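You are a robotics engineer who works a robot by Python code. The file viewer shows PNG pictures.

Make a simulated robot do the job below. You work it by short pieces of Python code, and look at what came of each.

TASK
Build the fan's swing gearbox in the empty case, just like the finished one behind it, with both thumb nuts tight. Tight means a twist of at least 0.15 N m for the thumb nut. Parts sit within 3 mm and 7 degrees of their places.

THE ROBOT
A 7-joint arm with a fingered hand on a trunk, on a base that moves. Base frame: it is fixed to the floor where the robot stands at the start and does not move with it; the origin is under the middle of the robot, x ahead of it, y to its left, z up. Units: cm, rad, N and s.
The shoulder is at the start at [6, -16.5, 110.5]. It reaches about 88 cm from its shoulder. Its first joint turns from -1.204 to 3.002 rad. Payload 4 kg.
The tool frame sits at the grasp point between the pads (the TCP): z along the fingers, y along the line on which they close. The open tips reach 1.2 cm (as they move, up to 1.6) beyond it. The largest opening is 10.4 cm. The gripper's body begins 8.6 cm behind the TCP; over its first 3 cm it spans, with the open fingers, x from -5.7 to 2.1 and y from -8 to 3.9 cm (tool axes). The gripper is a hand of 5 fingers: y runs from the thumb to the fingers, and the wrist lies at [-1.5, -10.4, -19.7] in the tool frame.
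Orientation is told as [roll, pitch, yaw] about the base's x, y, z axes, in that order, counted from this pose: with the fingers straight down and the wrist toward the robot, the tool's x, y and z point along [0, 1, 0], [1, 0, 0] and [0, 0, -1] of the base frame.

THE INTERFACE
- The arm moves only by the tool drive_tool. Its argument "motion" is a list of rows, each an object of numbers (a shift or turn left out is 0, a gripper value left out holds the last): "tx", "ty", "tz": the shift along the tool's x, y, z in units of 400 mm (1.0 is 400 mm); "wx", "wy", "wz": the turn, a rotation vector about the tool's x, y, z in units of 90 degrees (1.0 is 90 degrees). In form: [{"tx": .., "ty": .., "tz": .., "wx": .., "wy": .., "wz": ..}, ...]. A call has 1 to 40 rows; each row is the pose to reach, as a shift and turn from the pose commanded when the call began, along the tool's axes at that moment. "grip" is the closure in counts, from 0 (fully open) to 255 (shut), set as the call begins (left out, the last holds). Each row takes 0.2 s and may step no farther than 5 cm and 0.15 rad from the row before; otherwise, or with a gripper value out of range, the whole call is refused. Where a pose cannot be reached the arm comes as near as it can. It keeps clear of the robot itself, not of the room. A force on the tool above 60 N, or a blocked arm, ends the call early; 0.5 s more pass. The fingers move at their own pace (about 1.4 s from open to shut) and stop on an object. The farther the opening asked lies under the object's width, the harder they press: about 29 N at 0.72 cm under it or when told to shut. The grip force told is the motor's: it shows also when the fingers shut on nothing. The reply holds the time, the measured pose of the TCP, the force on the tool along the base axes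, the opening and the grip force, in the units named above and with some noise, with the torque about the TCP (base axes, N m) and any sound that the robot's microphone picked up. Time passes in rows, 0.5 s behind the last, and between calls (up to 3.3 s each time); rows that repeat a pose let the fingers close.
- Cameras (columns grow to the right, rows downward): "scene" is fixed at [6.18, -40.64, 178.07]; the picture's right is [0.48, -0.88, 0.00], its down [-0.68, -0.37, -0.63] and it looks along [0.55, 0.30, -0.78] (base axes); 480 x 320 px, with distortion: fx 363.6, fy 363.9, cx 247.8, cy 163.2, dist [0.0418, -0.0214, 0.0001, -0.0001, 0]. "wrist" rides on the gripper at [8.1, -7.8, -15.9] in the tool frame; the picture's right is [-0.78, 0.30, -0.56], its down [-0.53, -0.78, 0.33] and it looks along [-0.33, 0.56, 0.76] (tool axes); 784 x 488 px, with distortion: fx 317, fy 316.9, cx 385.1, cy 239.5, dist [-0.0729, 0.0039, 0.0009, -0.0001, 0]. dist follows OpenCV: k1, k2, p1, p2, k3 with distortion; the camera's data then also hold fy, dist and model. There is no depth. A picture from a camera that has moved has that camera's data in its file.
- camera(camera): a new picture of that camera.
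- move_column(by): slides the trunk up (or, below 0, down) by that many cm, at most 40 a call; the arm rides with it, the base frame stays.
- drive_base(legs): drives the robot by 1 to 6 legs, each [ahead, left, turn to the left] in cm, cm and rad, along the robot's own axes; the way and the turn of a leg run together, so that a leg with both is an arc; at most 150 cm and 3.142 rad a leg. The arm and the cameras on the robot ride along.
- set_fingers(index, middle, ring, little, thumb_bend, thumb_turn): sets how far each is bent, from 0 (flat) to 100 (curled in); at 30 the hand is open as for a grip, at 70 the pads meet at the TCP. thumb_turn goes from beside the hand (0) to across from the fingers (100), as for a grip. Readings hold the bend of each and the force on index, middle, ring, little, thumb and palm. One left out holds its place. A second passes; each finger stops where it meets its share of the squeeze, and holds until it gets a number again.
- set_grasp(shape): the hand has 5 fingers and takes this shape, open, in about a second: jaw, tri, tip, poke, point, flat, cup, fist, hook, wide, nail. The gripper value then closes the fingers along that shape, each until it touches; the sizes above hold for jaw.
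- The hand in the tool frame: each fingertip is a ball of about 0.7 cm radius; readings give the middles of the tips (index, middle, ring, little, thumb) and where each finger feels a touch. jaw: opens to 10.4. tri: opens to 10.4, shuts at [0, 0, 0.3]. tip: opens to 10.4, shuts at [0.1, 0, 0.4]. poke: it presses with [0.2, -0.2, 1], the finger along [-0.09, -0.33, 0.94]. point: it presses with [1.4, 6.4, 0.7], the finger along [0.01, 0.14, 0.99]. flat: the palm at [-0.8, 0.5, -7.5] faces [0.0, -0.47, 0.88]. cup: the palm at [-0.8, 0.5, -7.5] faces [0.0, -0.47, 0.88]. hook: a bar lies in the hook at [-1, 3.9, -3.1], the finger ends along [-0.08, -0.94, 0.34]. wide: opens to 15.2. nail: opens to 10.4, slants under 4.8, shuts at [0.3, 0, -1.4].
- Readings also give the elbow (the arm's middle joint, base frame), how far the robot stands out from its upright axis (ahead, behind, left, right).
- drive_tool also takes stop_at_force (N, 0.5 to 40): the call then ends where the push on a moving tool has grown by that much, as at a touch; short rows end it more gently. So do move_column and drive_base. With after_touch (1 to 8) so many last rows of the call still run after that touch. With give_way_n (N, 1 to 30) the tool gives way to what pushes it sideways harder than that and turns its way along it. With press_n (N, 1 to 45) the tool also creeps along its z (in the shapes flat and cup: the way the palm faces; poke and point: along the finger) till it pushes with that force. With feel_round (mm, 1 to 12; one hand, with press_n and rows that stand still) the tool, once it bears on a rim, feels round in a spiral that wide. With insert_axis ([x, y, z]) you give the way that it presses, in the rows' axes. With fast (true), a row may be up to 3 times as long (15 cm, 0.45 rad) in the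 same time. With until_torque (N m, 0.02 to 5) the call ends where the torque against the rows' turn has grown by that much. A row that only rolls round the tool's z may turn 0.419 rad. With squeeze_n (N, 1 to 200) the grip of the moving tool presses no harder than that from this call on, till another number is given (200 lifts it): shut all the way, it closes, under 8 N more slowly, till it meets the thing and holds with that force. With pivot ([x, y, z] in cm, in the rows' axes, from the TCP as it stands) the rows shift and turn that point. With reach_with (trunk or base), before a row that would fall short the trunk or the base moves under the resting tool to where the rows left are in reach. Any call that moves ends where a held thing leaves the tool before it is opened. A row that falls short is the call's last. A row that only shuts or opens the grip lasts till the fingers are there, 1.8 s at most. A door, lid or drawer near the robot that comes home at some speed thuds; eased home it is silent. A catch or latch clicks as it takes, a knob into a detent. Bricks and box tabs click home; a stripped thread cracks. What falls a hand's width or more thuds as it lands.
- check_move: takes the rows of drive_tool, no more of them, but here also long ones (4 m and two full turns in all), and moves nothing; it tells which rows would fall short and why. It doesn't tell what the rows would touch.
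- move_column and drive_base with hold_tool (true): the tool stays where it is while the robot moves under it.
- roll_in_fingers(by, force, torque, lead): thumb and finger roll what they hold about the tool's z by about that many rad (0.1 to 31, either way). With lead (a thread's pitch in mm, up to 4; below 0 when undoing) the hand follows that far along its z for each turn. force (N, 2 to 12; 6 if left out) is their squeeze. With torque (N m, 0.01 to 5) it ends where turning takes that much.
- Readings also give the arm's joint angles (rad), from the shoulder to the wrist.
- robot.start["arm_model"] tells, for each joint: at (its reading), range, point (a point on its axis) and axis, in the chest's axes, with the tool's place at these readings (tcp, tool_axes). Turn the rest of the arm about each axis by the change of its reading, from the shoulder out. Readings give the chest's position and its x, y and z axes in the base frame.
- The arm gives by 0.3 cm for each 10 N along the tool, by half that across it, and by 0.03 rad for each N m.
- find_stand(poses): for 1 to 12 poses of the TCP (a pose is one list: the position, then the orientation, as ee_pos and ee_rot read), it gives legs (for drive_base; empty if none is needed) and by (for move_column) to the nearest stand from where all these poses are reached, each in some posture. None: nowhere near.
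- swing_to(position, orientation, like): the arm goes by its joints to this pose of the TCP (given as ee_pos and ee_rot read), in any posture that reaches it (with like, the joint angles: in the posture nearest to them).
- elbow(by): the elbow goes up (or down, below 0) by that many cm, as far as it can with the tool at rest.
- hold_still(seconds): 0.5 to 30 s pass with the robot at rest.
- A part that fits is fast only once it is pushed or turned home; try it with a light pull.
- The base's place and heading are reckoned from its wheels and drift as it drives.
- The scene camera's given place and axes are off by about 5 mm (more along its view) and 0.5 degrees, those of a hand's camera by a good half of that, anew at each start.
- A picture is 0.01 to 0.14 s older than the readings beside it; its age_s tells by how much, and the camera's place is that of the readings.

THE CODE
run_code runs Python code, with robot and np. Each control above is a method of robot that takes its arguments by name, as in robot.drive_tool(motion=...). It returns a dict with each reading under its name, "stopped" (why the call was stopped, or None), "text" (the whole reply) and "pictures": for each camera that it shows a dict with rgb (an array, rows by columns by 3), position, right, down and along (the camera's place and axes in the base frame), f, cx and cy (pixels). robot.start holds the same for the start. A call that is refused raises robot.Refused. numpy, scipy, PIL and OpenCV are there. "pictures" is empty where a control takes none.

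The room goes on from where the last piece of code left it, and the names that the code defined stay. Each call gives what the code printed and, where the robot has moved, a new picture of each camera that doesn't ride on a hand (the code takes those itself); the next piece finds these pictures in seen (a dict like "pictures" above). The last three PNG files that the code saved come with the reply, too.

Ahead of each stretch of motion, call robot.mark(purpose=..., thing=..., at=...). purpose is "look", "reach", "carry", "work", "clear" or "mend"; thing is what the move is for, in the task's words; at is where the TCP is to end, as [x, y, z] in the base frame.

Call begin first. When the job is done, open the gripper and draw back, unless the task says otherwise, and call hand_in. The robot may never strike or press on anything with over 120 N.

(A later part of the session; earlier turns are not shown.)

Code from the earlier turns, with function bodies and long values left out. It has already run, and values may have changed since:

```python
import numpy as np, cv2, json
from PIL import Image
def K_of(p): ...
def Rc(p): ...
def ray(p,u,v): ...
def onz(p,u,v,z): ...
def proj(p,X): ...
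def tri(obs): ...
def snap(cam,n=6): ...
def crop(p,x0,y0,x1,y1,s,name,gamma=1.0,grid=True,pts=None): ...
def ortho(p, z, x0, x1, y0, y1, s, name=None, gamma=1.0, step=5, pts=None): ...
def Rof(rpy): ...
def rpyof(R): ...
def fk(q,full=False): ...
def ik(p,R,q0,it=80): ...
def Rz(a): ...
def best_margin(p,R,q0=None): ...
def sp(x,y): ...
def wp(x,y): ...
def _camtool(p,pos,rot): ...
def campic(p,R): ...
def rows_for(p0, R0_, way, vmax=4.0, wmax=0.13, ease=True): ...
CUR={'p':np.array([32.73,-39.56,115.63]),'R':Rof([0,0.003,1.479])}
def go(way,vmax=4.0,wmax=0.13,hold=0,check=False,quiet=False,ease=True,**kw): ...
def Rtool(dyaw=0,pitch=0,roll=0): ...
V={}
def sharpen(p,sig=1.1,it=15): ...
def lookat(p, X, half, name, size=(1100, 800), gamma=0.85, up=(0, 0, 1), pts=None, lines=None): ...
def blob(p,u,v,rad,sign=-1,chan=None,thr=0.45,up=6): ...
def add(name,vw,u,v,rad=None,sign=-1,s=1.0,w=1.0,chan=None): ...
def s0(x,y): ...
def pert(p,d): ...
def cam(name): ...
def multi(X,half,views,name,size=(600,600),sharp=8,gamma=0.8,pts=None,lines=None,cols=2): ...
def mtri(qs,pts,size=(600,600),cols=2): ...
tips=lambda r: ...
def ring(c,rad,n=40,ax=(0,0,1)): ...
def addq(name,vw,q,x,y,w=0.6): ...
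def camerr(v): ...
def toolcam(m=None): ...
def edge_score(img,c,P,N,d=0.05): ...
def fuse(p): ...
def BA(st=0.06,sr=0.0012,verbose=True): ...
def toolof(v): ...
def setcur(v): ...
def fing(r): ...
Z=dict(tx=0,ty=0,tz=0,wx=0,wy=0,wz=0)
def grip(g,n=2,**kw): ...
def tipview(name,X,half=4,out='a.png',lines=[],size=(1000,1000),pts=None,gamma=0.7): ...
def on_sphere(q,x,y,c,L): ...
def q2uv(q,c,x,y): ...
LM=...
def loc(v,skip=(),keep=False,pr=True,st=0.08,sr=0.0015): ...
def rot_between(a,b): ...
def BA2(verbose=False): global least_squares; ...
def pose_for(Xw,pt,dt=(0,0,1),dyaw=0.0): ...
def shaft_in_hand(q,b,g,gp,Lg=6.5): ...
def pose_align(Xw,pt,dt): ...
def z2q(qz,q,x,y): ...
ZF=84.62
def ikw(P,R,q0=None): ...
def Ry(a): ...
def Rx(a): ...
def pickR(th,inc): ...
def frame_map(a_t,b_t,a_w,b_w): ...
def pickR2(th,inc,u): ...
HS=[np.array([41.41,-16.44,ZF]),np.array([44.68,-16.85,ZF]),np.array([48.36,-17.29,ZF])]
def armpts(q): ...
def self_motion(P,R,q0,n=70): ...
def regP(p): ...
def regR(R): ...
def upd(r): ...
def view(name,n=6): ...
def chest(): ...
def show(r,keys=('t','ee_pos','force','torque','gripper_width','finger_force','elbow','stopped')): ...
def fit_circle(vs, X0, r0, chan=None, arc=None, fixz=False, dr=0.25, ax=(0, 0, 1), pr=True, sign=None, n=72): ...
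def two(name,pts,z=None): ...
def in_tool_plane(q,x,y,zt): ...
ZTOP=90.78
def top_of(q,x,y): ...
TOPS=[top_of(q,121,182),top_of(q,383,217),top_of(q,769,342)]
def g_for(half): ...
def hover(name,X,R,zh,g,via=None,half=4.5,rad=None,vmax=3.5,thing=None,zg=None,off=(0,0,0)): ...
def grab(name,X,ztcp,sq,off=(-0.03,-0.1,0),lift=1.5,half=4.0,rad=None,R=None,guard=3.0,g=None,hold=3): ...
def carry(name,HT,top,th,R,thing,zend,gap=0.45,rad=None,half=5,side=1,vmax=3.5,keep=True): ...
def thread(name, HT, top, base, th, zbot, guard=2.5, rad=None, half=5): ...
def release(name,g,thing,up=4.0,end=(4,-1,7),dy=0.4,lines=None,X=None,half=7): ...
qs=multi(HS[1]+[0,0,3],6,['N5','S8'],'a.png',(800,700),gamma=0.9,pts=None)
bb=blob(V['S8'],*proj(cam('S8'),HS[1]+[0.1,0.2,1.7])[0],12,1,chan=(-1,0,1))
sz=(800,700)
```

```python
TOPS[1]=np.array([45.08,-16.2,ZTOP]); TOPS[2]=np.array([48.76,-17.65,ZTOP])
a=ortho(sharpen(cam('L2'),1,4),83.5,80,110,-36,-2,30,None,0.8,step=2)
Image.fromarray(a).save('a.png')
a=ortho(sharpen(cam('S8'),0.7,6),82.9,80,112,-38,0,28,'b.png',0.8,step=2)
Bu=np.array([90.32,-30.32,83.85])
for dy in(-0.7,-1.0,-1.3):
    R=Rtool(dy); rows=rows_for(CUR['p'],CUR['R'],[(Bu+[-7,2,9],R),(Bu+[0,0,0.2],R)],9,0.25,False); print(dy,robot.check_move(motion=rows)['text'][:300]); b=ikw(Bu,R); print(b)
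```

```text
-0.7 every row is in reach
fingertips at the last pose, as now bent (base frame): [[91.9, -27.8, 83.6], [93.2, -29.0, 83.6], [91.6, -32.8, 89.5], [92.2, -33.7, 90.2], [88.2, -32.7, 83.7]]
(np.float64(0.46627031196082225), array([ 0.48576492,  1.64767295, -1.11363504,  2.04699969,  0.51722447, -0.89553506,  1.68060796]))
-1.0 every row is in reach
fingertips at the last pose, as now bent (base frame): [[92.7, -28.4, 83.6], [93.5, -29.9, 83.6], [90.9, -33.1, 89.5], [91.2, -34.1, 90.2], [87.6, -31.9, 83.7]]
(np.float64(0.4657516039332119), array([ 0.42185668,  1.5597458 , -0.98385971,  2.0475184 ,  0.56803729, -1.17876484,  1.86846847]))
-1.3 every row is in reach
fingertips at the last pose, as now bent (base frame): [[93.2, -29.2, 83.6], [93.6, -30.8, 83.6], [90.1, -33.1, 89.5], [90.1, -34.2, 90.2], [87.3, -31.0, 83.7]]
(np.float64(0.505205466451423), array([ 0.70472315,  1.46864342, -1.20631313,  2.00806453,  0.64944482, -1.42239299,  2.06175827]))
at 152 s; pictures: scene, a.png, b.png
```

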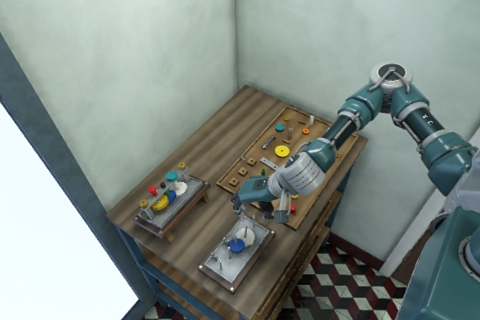

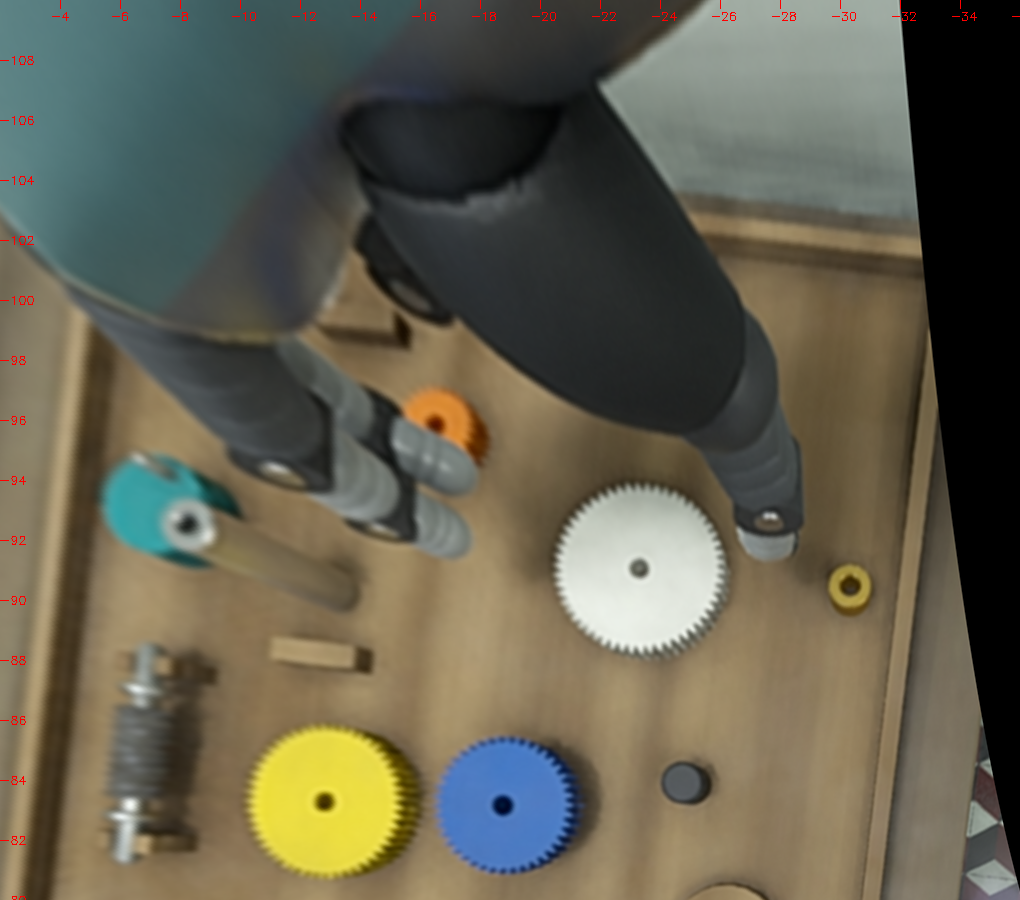

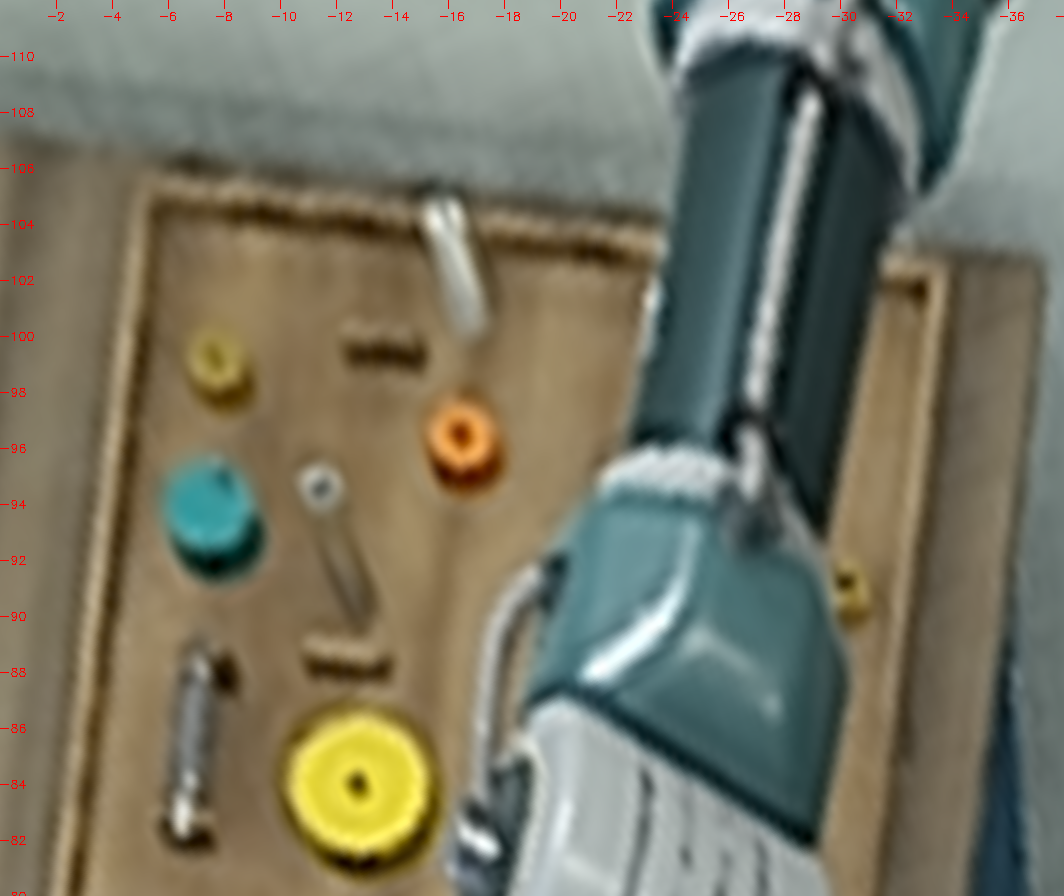

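```python
RG=Rtool(-1.35)
q=hover('O1',Bu,RG,86.2,g_for(1.95),rad=0.72,half=3.5,thing='the brass bush',zg=84.05,off=(0,0.1,0))
crop(V['O1'],0,0,784,488,1.5,'b.png',grid=False)
print(fit_circle(['O1','L2'],Bu,0.72,chan=(0.5,0.5,-1),arc=lambda c:c<0.3,sign=-1))
```

```text
{'t': 156.0, 'ee_pos': [90.21, -30.38, 86.09], 'force': [-0.1, 0.0, 0.2], 'torque': [-0.01, 0.01, 0.0], 'gripper_width': 2.55, 'finger_force': 0.1, 'elbow': [92.25, -60.46, 118.86], 'stopped': None}
  err [-0.01 -0.05 -0.11] [0.005 0.004 0.001] q [1.267, 1.499, -1.738, 2.051, 0.719, -1.461, 2.114]
  tips [0.84, 1.93, 0.46] [-0.04, -2.05, 0.3] mid [-1.0, 2.01, 0.41] ff [0.1, 0.1, 0.1, 0.0, 0.0, 0.1] bend [61.0, 61.0, 95.0, 96.0, 61.0, 100.0]
 loc O1 [ 90.23 -30.57  86.09] vs reading [ 0.02 -0.19 -0.  ] [0.0057 0.0027 0.1305] {'ora': 0.0}
  circle [ 90.4  -30.32  83.74] r 0.68 med res 0.011
(array([ 90.40231551, -30.31539587,  83.73800562]), np.float64(0.6848827561092077))
at 156 s; pictures: scene, a.png, b.png
```

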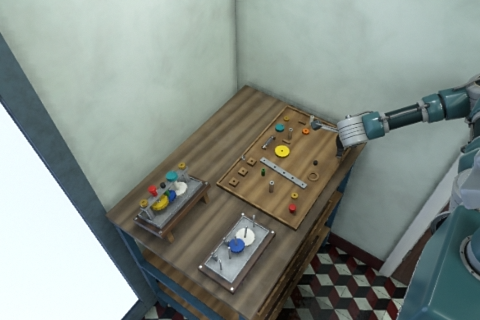

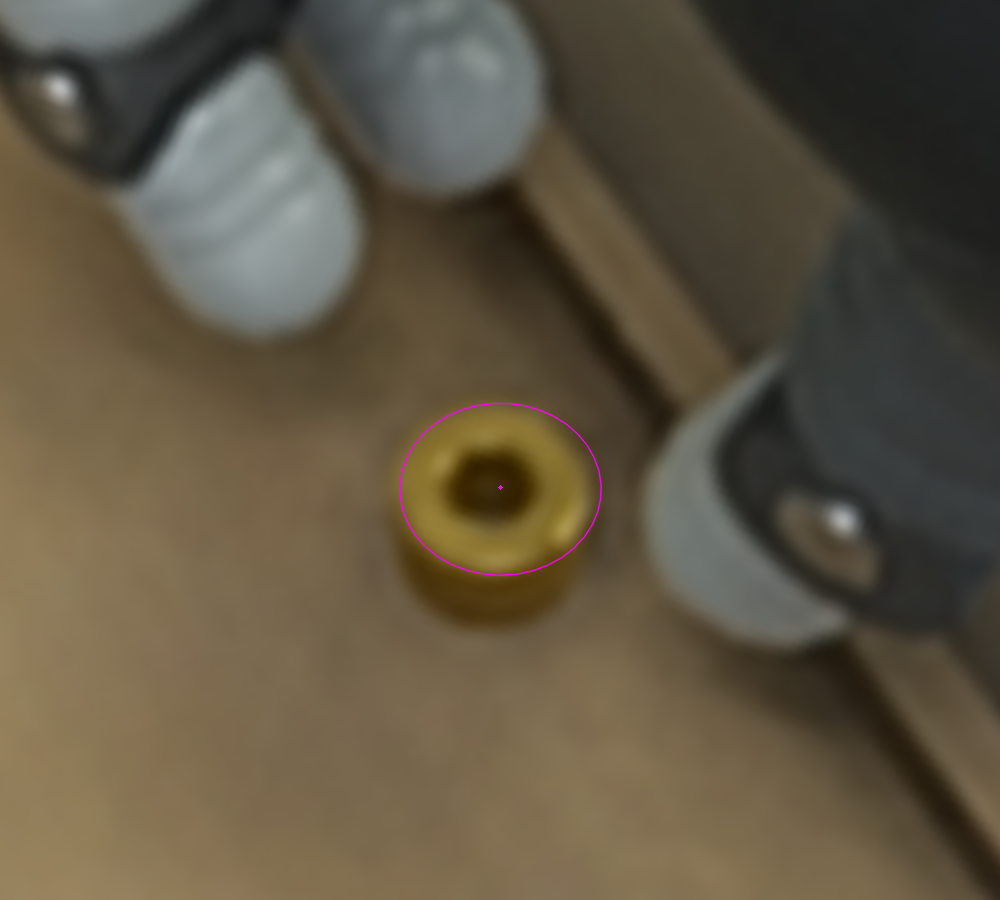

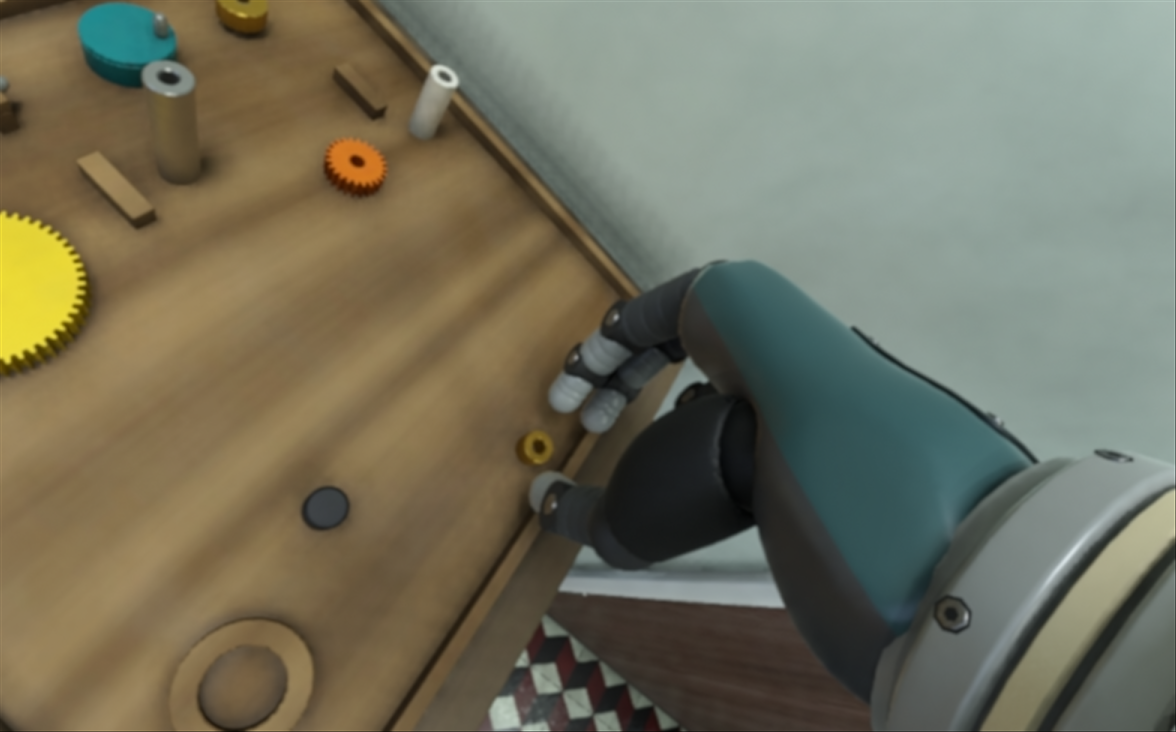

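```python
ZT=82.85
Bu=onz(q,492,487,83.77); print(Bu); LM.pop('ora')
q=grab('O2',Bu,84.03,5,off=(-0.05,0.05,0),rad=0.7,half=3,R=RG,guard=4,g=g_for(1.65))
```

```text
[ 90.39475239 -30.30407423  83.77      ]
{'t': 157.5, 'ee_pos': [90.35, -30.2, 84.03], 'force': [0.1, 0.1, 0.7], 'torque': [-0.01, 0.01, 0.04], 'gripper_width': 1.9, 'finger_force': 0.0, 'elbow': [92.32, -58.83, 118.47], 'stopped': None}
  err [0.01 0.06 0.  ] [-0.003  0.003 -0.009] q [1.23, 1.457, -1.754, 2.002, 0.702, -1.433, 2.145]
  tips [0.87, 1.05, 0.36] [0.07, -1.06, 0.33] mid [-0.73, 0.82, 0.53] ff [2.8, 3.5, 0.0, 0.1, 6.2, 0.0] bend [67.0, 68.0, 99.0, 99.0, 69.0, 100.0]
[[0.53, 0.71, 0.41], [-0.54, 0.54, 0.43], None, None, [0.06, -0.62, 0.44]]
  tips [0.87, 1.05, 0.36] [0.07, -1.06, 0.33] mid [-0.88, 0.82, 0.37] ff [2.8, 3.0, 0.0, 0.0, 5.2, 0.0] bend [67.0, 69.0, 100.0, 100.0, 68.0, 100.0]
[[0.51, 0.72, 0.39], [-0.44, 0.44, 0.4], None, None, [-0.01, -0.46, 0.3]] None
 loc O2 no landmarks [ 90.39 -30.19  85.54]
at 161 s; pictures: scene, a.png
```

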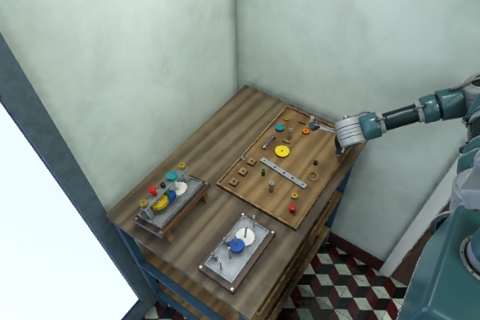

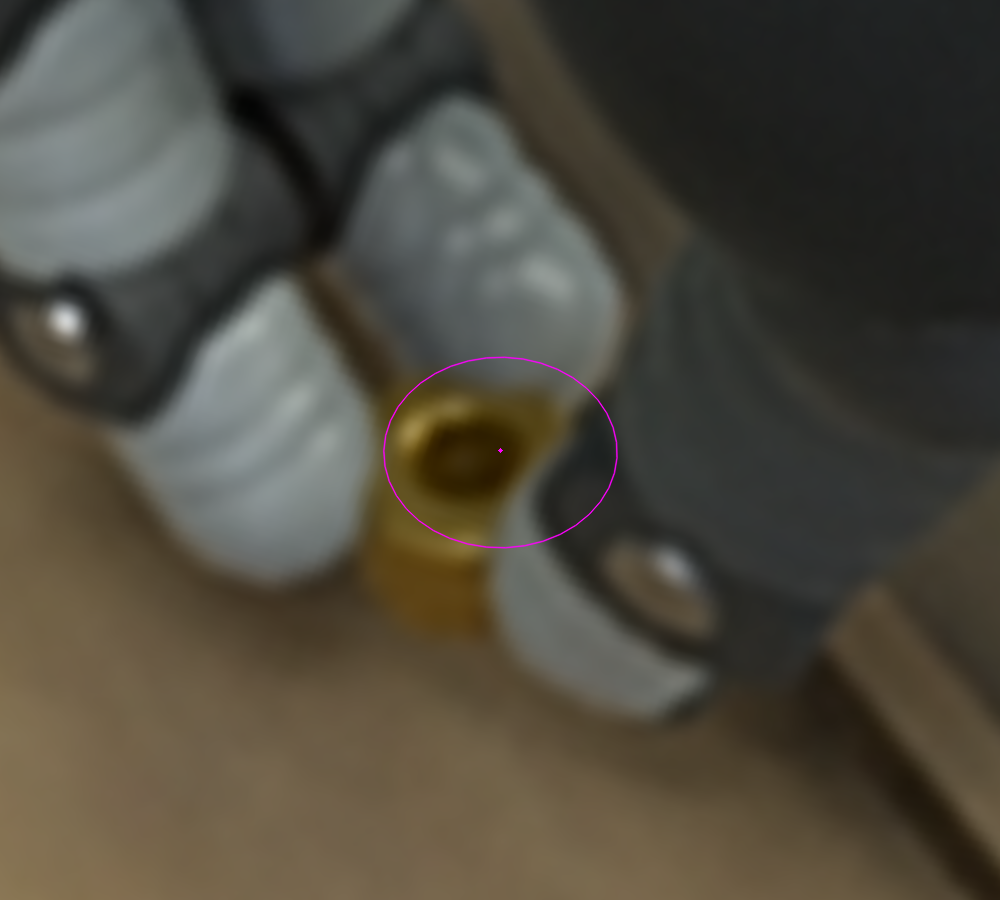

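```python
HT=in_tool_plane(q,470,455,0.26); print(HT)
Hw=CUR['p']+CUR['R']@HT
q2=lookat(sharpen(cam('O2'),1,6),Hw,3.0,'a.png',(900,800),0.85,pts=[Hw],lines=[ring(Hw,0.7),ring(Hw-[0,0,0.9],0.7)])
print(CUR['r']['touch'],CUR['r']['fingertips'])
```

```text
[0.03256467 0.09412573 0.26      ]
[[0.51, 0.72, 0.39], [-0.44, 0.44, 0.4], None, None, [-0.01, -0.46, 0.3]] [[0.87, 1.05, 0.36], [-0.88, 0.82, 0.37], [-2.52, -0.53, -6.47], [-3.69, -0.7, -6.88], [0.07, -1.06, 0.33]]
at 161 s; pictures: a.png
```

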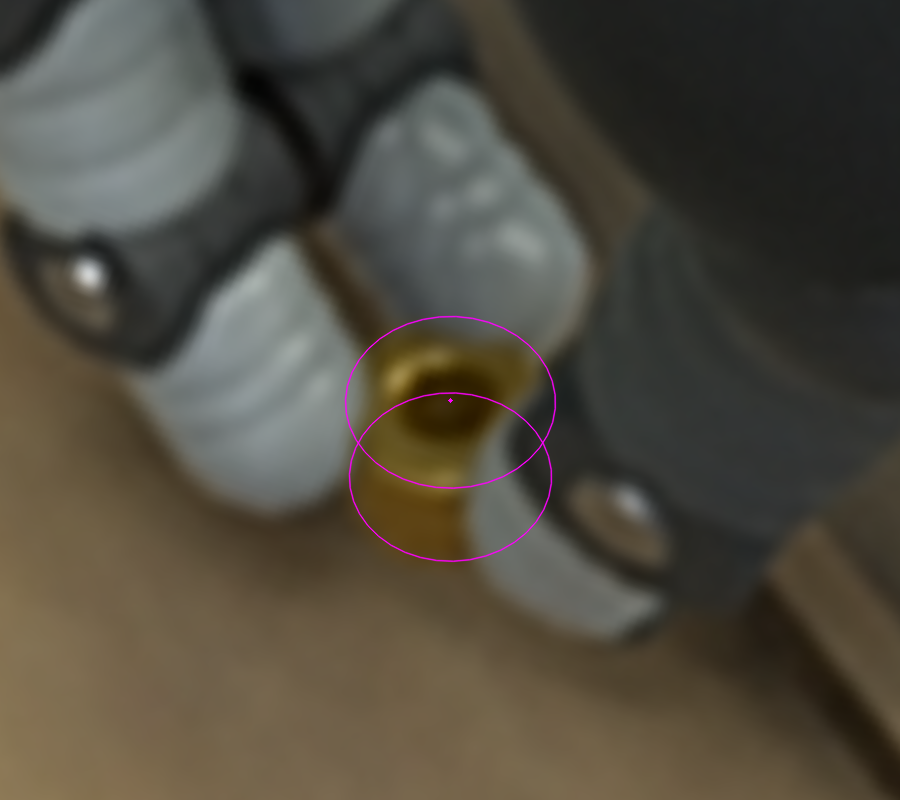

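```python
CUR['thing']='the brass bush'
HT=np.array([0.05,0.11,0.26])
q=carry('P1',HT,TOPS[0],0.9,Rtool(0.55),'the brass bush',87.9,rad=0.6,half=4.5)
print(TOPS)
```

```text
{'t': 165.8, 'ee_pos': [41.32, -16.74, 92.38], 'force': [0.5, -1.1, -0.2], 'torque': [0.01, 0.0, 0.01], 'gripper_width': 0.33, 'finger_force': 4.9, 'elbow': [77.44, -32.88, 117.75], 'stopped': None}
  err [-0.2  -0.22 -0.11] [-0.001 -0.005  0.   ] q [1.51, 0.574, -1.752, 2.047, 0.84, -1.073, 1.134]
  tips [0.87, 1.05, 0.36] [-0.11, -1.11, 0.28] mid [-0.88, 0.82, 0.37] ff [2.7, 3.6, 0.0, 0.0, 5.2, 0.0] bend [67.0, 69.0, 100.0, 100.0, 69.0, 100.0]
[[0.46, 0.61, 0.36], [-0.57, 0.36, 0.41], None, None, [-0.07, -0.45, 0.34]]
 loc P1 [ 41.43 -16.78  92.34] vs reading [ 0.11 -0.04 -0.04] [-0.0031  0.0029  2.0316] {'cFL': 0.1, 'mFL': 0.2, 's1b': 0.1, 's2b': 0.1}
hole top [ 41.34 -16.71  92.08] target [ 41.43 -16.44  90.78]
[array([ 41.42728026, -16.44103376,  90.78      ]), array([ 45.08, -16.2 ,  90.78]), array([ 48.76, -17.65,  90.78])]
at 166 s; pictures: scene, a.png
```

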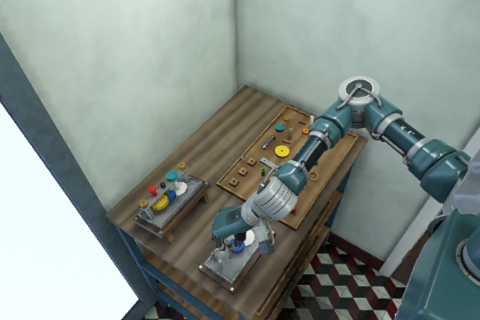

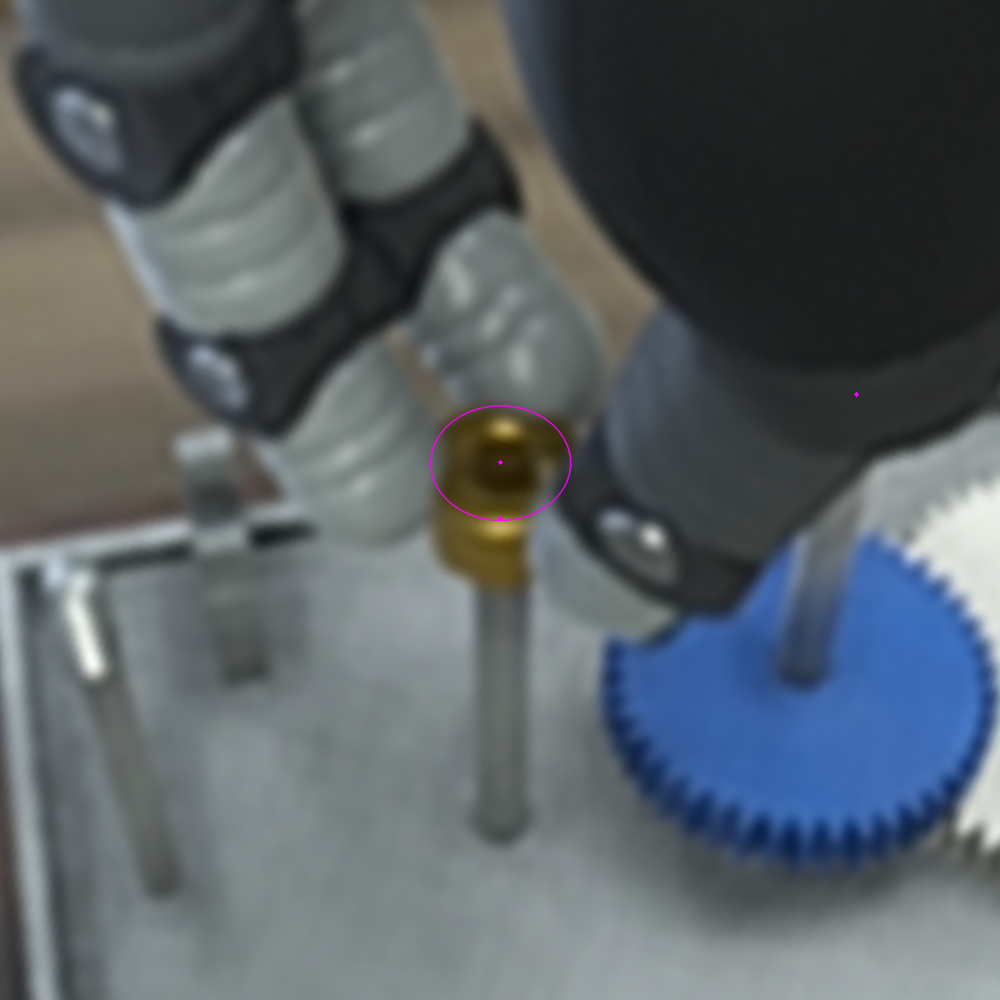

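```python
HT=in_tool_plane(q,501,465,0.26); print(HT)
q=thread('P2',HT,TOPS[0],HS[0],0.9,ZF+2.6,guard=2.5,rad=0.6,half=5)
```

```text
[0.07059286 0.07994644 0.26      ]
{'t': 168.9, 'ee_pos': [41.42, -16.42, 88.5], 'force': [-0.1, -0.3, -0.4], 'torque': [-0.03, -0.02, -0.02], 'gripper_width': 0.47, 'finger_force': 5.1, 'elbow': [77.56, -33.11, 115.0], 'stopped': None}
  err [-0.09  0.06  0.12] [-0.001 -0.002 -0.002] q [1.424, 0.562, -1.778, 1.998, 0.742, -1.031, 1.143]
  tips [0.87, 1.05, 0.36] [0.0, -1.12, 0.27] mid [-0.88, 0.82, 0.37] ff [3.1, 3.4, 0.0, 0.0, 5.4, 0.1] bend [67.0, 69.0, 100.0, 100.0, 68.0, 100.0]
 loc P2 [ 41.46 -16.5   88.51] vs reading [ 0.04 -0.08  0.01] [-0.0077  0.0115  2.028 ] {'cBR': 1.2, 'cFL': 0.1, 'mFL': 0.2}
hole top [ 41.37 -16.46  88.24]
at 169 s; pictures: scene, a.png
```

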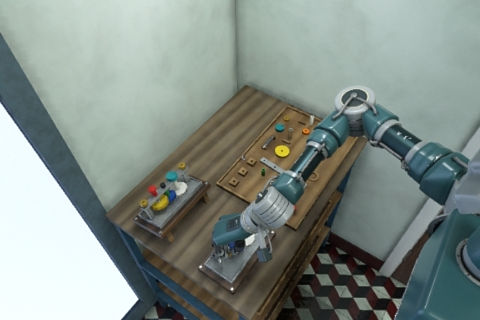

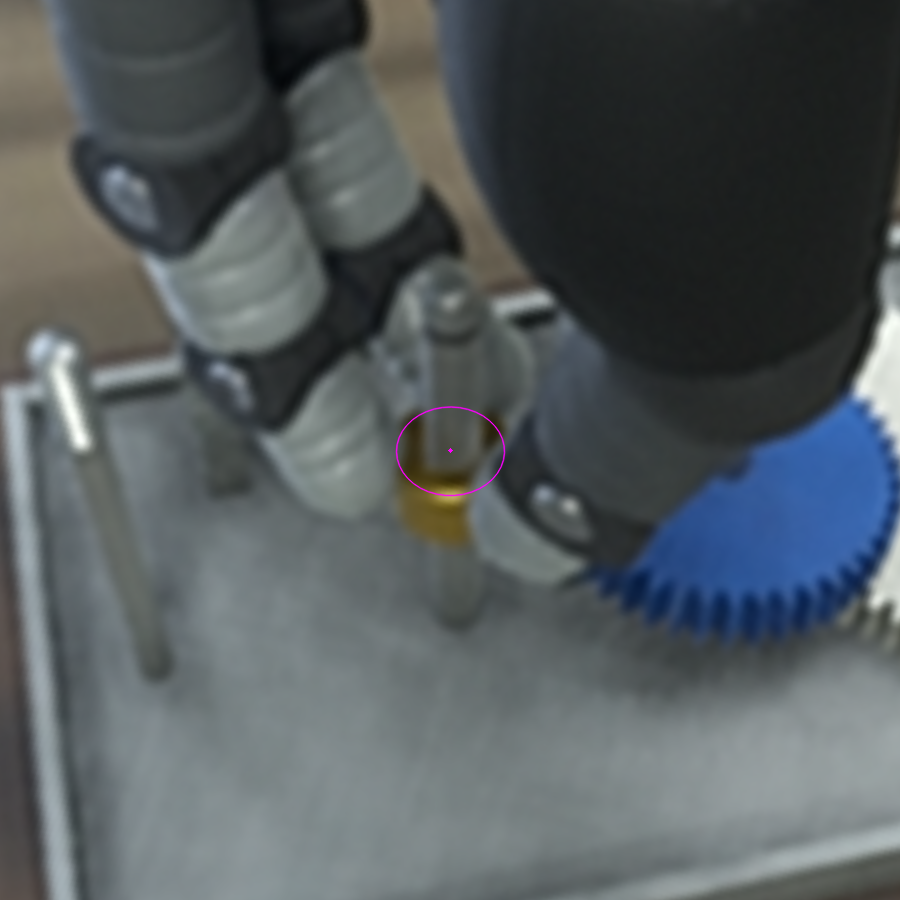

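```python
q=release('P3',g_for(1.5),'the brass bush',up=4.0,end=(4,-1,6),dy=0.35)
```

```text
{'gripper_width': 1.5, 'force': [-1.0, -0.5, -0.1], 'stopped': None}
{'t': 172.1, 'ee_pos': [45.6, -17.39, 94.36], 'force': [0.3, -0.5, 0.5], 'torque': [0.01, 0.01, 0.05], 'gripper_width': 1.5, 'finger_force': 0.1, 'elbow': [80.63, -35.26, 118.05], 'stopped': None}
  err [ 0.14  0.11 -0.15] [0.003 0.011 0.004] q [1.497, 0.675, -1.703, 2.142, 0.799, -1.201, 1.281]
 loc P3 [ 45.53 -17.41  94.3 ] vs reading [-0.07 -0.02 -0.06] [ 0.0111 -0.0062  1.8347] {'cFL': 0.1, 'cFR': 0.1, 'mFL': 0.2, 'b1': 0.2, 'b2': 0.1}
at 172 s; pictures: scene, a.png
```

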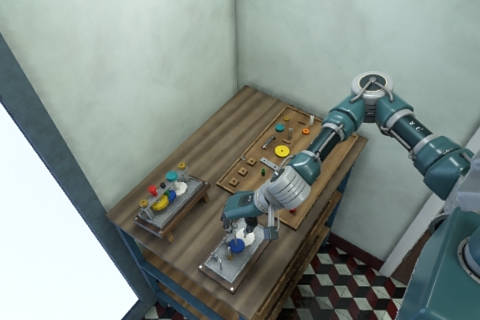

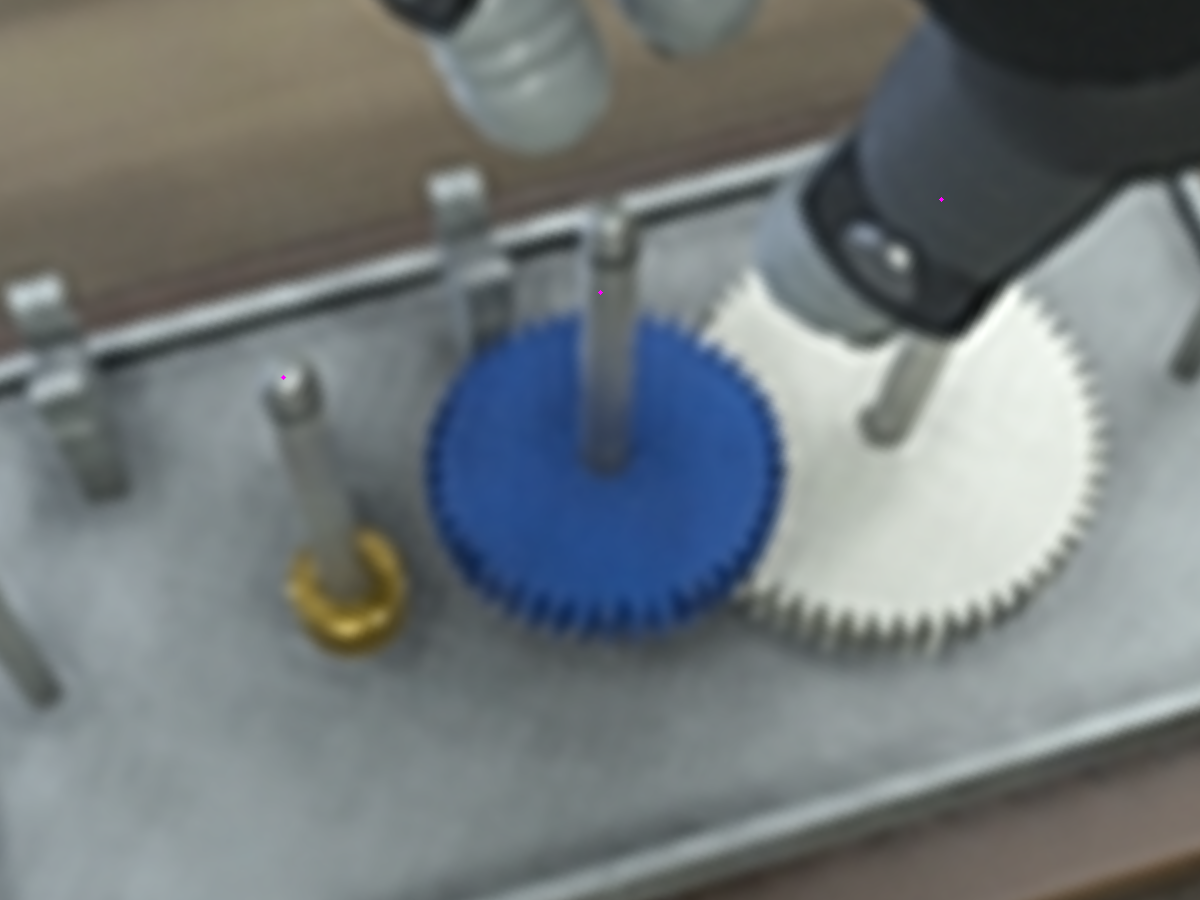

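```python
TOPS[0]=top_of(q,292,388); print(TOPS[0], top_of(q,612,228))
X=np.array([95.88,-16.6,83.6])
R=Rtool(-0.5)
print(ikw([95.9,-16.6,84.1],R))
q=hover('Q1',X,R,86.0,g_for(2.6),via=[(np.array([62,-19,94.5]),Rtool(0.05))],rad=1.3,thing='the orange pinion',zg=84.1,vmax=4.0)
```

```text
[ 41.44551953 -16.59590114  90.78      ] [ 45.10445822 -16.2098614   90.78      ]
(np.float64(0.9924639154540911), array([ 0.62900626,  1.30859693, -0.90962151,  1.52080608,  0.8424556 , -0.83595422,  0.92240312]))
{'t': 176.0, 'ee_pos': [95.91, -16.55, 86.19], 'force': [-0.2, 0.4, 0.7], 'torque': [0.0, 0.03, 0.01], 'gripper_width': 3.59, 'finger_force': 0.0, 'elbow': [91.92, -55.89, 118.69], 'stopped': None}
  err [0.03 0.05 0.19] [0.    0.    0.004] q [1.274, 1.372, -1.672, 1.553, 0.909, -0.745, 1.051]
  tips [0.87, 2.57, 0.35] [0.04, -2.77, 0.25] mid [-0.88, 2.59, 0.41] ff [0.1, 0.0, 0.1, 0.1, 0.0, 0.0] bend [55.0, 55.0, 95.0, 97.0, 57.0, 100.0]
 loc Q1 [ 95.74 -16.62  86.13] vs reading [-0.17 -0.07 -0.06] [-0.0001  0.0007  0.9841] {'yel': 0.0}
at 176 s; pictures: scene, a.png
```

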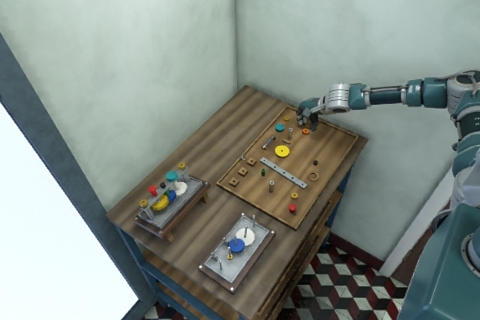

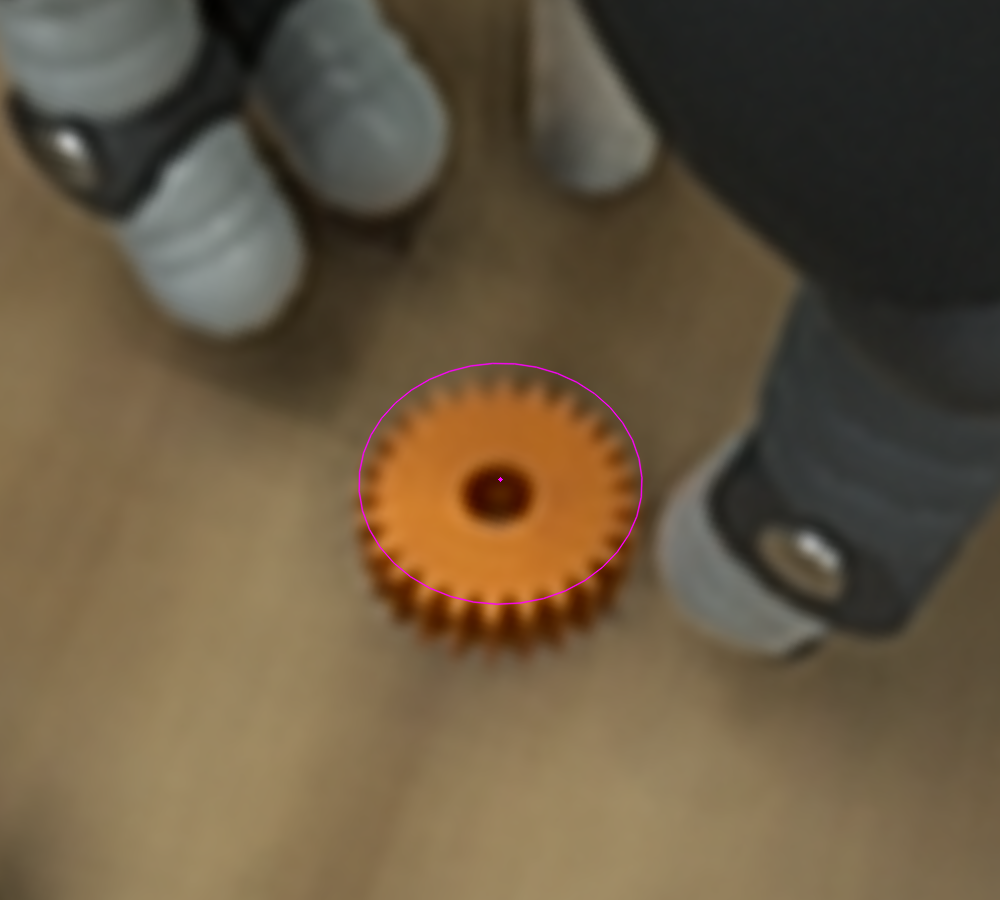

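```python
X=onz(q,497,493,83.62); print(X)
q=grab('Q2',X,84.05,6.0,off=(-0.03,-0.05,0),rad=1.3)
```

```text
[ 95.71747195 -16.60255286  83.62      ]
{'t': 177.6, 'ee_pos': [95.92, -16.57, 84.13], 'force': [0.1, -0.4, 0.2], 'torque': [0.02, 0.0, 0.0], 'gripper_width': 3.59, 'finger_force': 0.2, 'elbow': [91.98, -55.32, 117.74], 'stopped': None}
  err [ 0.2  -0.03  0.08] [ 0.001 -0.    -0.   ] q [1.234, 1.344, -1.681, 1.517, 0.878, -0.703, 1.086]
  tips [0.93, 1.35, 0.46] [-0.04, -1.69, 0.34] mid [-0.9, 1.31, 0.43] ff [3.2, 2.3, 0.0, 0.1, 5.5, 0.0] bend [65.0, 65.0, 98.0, 99.0, 63.0, 100.0]
[[0.64, 0.85, 0.32], [-0.67, 0.74, 0.44], None, None, [0.0, -1.06, 0.5]]
  tips [0.81, 0.93, 0.34] [-0.09, -1.22, 0.21] mid [-0.87, 1.11, 0.33] ff [2.0, 1.3, 0.0, 0.0, 3.4, 0.0] bend [69.0, 68.0, 100.0, 100.0, 65.0, 100.0]
[[0.47, 0.49, 0.54], [-0.57, 0.66, 0.8], None, None, [-0.45, -1.28, 1.04]] None
 loc Q2 [ 95.81 -16.44  85.71] vs reading [-0.11 -0.01 -0.06] [ 0.0005 -0.0002  0.9858] {'yel': 0.0}
at 180 s; pictures: scene, a.png
```

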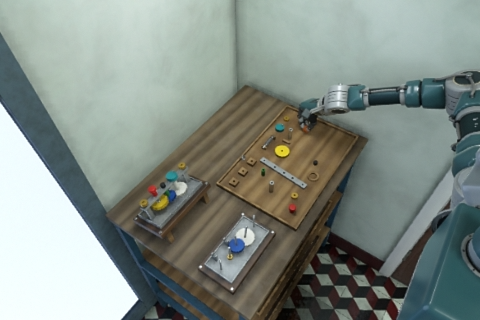

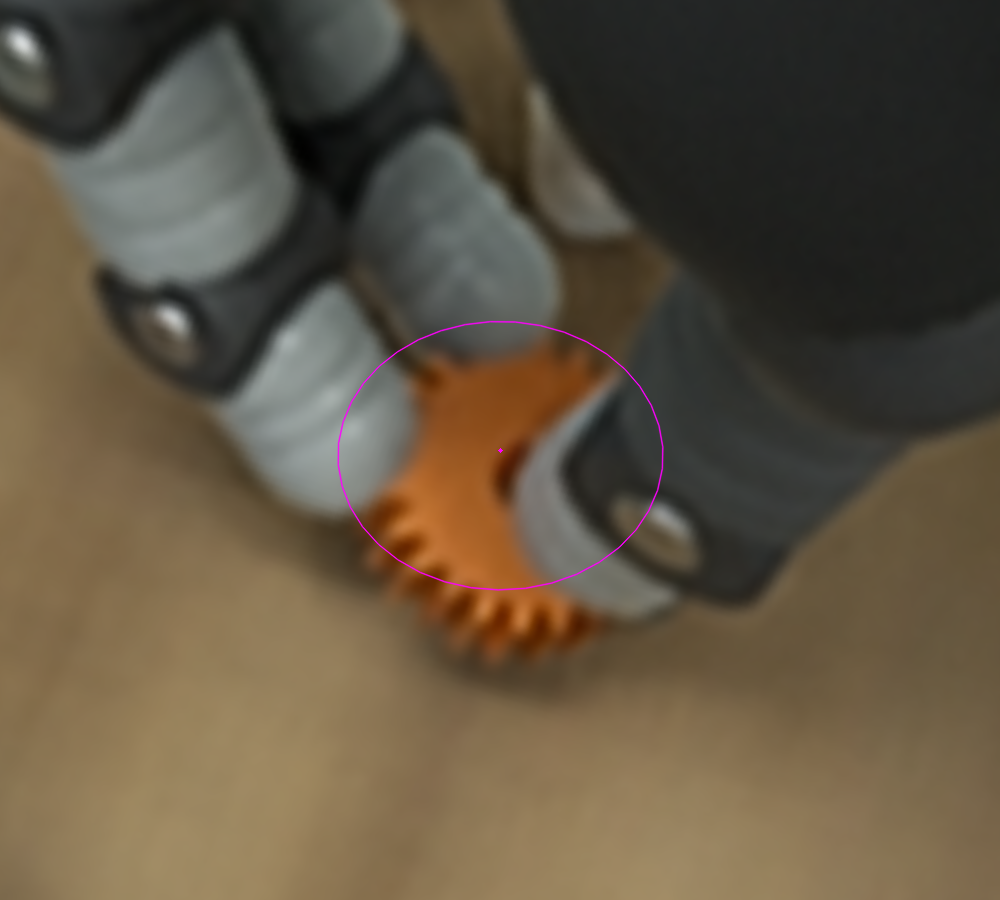

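```python
robot.mark(purpose='mend',thing='the orange pinion',at=[95.7,-16.6,84.0])
r=go([(CUR['p']+[0,0,-0.7],CUR['R'])],vmax=0.35,stop_at_force=1.5); fing(r)
r=robot.drive_tool(motion=[Z]*2,grip=g_for(2.7)); CUR['r']=r; fing(r)
p=view('Q3',8); loc('Q3'); X=np.array([95.72,-16.6,83.62])
q=lookat(sharpen(cam('Q3'),1,6),X,4.0,'a.png',(1000,900),0.85,pts=[X],lines=[ring(X,1.3)])
```

```text
{'t': 181.5, 'ee_pos': [95.96, -16.38, 84.82], 'force': [0.0, 0.1, -0.9], 'torque': [0.03, 0.02, 0.02], 'gripper_width': 1.06, 'finger_force': 5.8, 'elbow': [91.84, -55.32, 118.08], 'stopped': None}
  err [ 0.15  0.06 -0.19] [-0.    -0.    -0.004] q [1.241, 1.353, -1.665, 1.527, 0.894, -0.721, 1.066]
  tips [0.88, 0.75, 0.32] [-0.11, -1.36, 0.21] mid [-0.9, 1.0, 0.28] ff [2.2, 1.7, 0.1, 0.0, 4.1, 0.1] bend [70.0, 68.0, 100.0, 100.0, 65.0, 100.0]
  tips [0.84, 2.73, 0.41] [0.04, -2.79, 0.31] mid [-0.9, 2.66, 0.35] ff [0.0, 0.1, 0.1, 0.0, 0.0, 0.1] bend [55.0, 54.0, 95.0, 97.0, 55.0, 100.0]
 loc Q3 [ 95.83 -16.43  84.89] vs reading [-0.12 -0.05  0.05] [ 0.0003 -0.0003  0.9841] {'yel': 0.0}
at 183 s; pictures: scene, a.png
```

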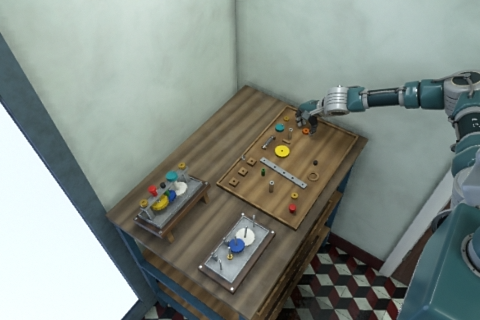

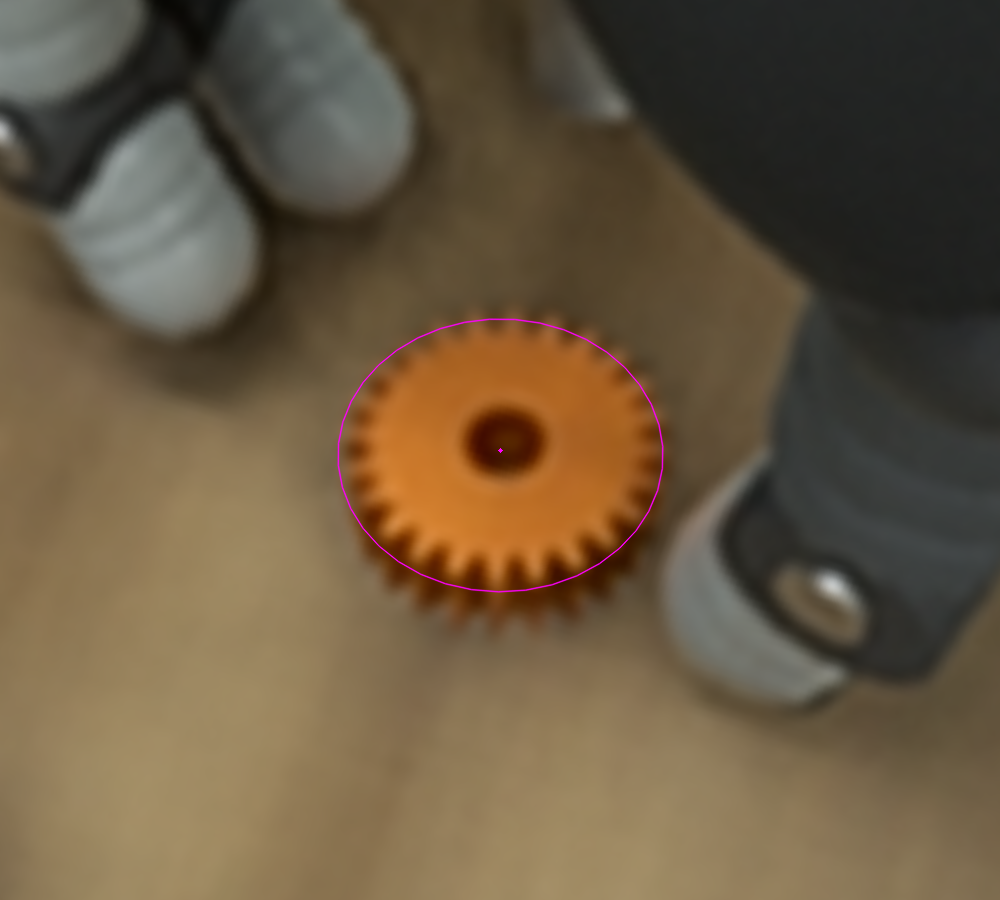

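```python
def grab2(name,X,zfloor,sq,off=(-0.03,-0.05,0),lift=1.5,half=4.0,rad=None,R=None,guard=1.5,hold=3,dz=1.0):
    R=CUR['R'] if R is None else R
    G=np.array([X[0],X[1],zfloor+dz])-R@np.array(off,float)
    way=[(G+[0,0,0.55],R)] if CUR['p'][2]>G[2]+0.7 else []
    r=go(way+[(G,R)],vmax=0.4,stop_at_force=guard); z0=CUR['p'][2]
    r=robot.drive_tool(motion=[Z]*hold,grip=255,squeeze_n=sq); CUR['r']=r; fing(r); print(r.get('touch'),r['force'],r['ee_pos'])
    r=go([(CUR['p']+[0,0,lift],CUR['R'])],vmax=0.8,quiet=True); fing(r); print(r.get('touch'),r['stopped'])
    p=view(name,8); loc(name); c=cam(name); Xn=np.array(X)+[0,0,CUR['p'][2]-z0]
    return lookat(sharpen(c,1,6),Xn,half,'a.png',(1000,900),0.85,pts=[Xn],lines=[ring(Xn,rad)] if rad else None)
X=onz(q,504,442,83.6); print(X)
robot.mark(purpose='reach',thing='the orange pinion',at=[95.8,-16.6,84.0])
q=grab2('Q4',X,82.82,5.0,R=Rtool(-0.5,-0.03),rad=1.3)
```

```text
[ 95.81377435 -16.61620334  83.6       ]
{'t': 184.4, 'ee_pos': [95.91, -16.63, 84.01], 'force': [-1.1, 0.4, -0.5], 'torque': [-0.04, -0.03, 0.0], 'gripper_width': 3.94, 'finger_force': 0.0, 'elbow': [91.84, -55.71, 117.85], 'stopped': "stopped in row 4: the force on the tool changed by as much as was asked; the commanded pose now lies on the row's line, as far along as the tool got"}
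  err [ 0.09 -0.07  0.19] [ 0.004 -0.001 -0.003] q [1.21, 1.356, -1.667, 1.541, 0.805, -0.691, 1.155]
  tips [0.89, 1.21, 0.4] [-0.06, -1.73, 0.27] mid [-0.91, 1.28, 0.38] ff [2.6, 3.0, 0.0, 0.0, 5.3, 0.0] bend [64.0, 65.0, 100.0, 100.0, 63.0, 100.0]
[[0.54, 0.97, 0.52], [-0.61, 0.86, 0.52], None, None, [0.07, -1.08, 0.37]] [0.0, 1.0, -0.2] [95.92, -16.63, 84.01]
  tips [0.89, 1.21, 0.4] [-0.06, -1.73, 0.27] mid [-0.91, 1.28, 0.38] ff [2.8, 3.0, 0.0, 0.0, 5.2, 0.1] bend [64.0, 65.0, 100.0, 100.0, 63.0, 100.0]
[[0.68, 0.9, 0.4], [-0.59, 0.75, 0.5], None, None, [0.09, -1.11, 0.29]] None
 loc Q4 [ 95.77 -16.54  85.66] vs reading [-0.12 -0.11  0.03] [ 0.0023 -0.0344  0.9775] {'yel': 0.0}
at 187 s; pictures: scene, a.png
```

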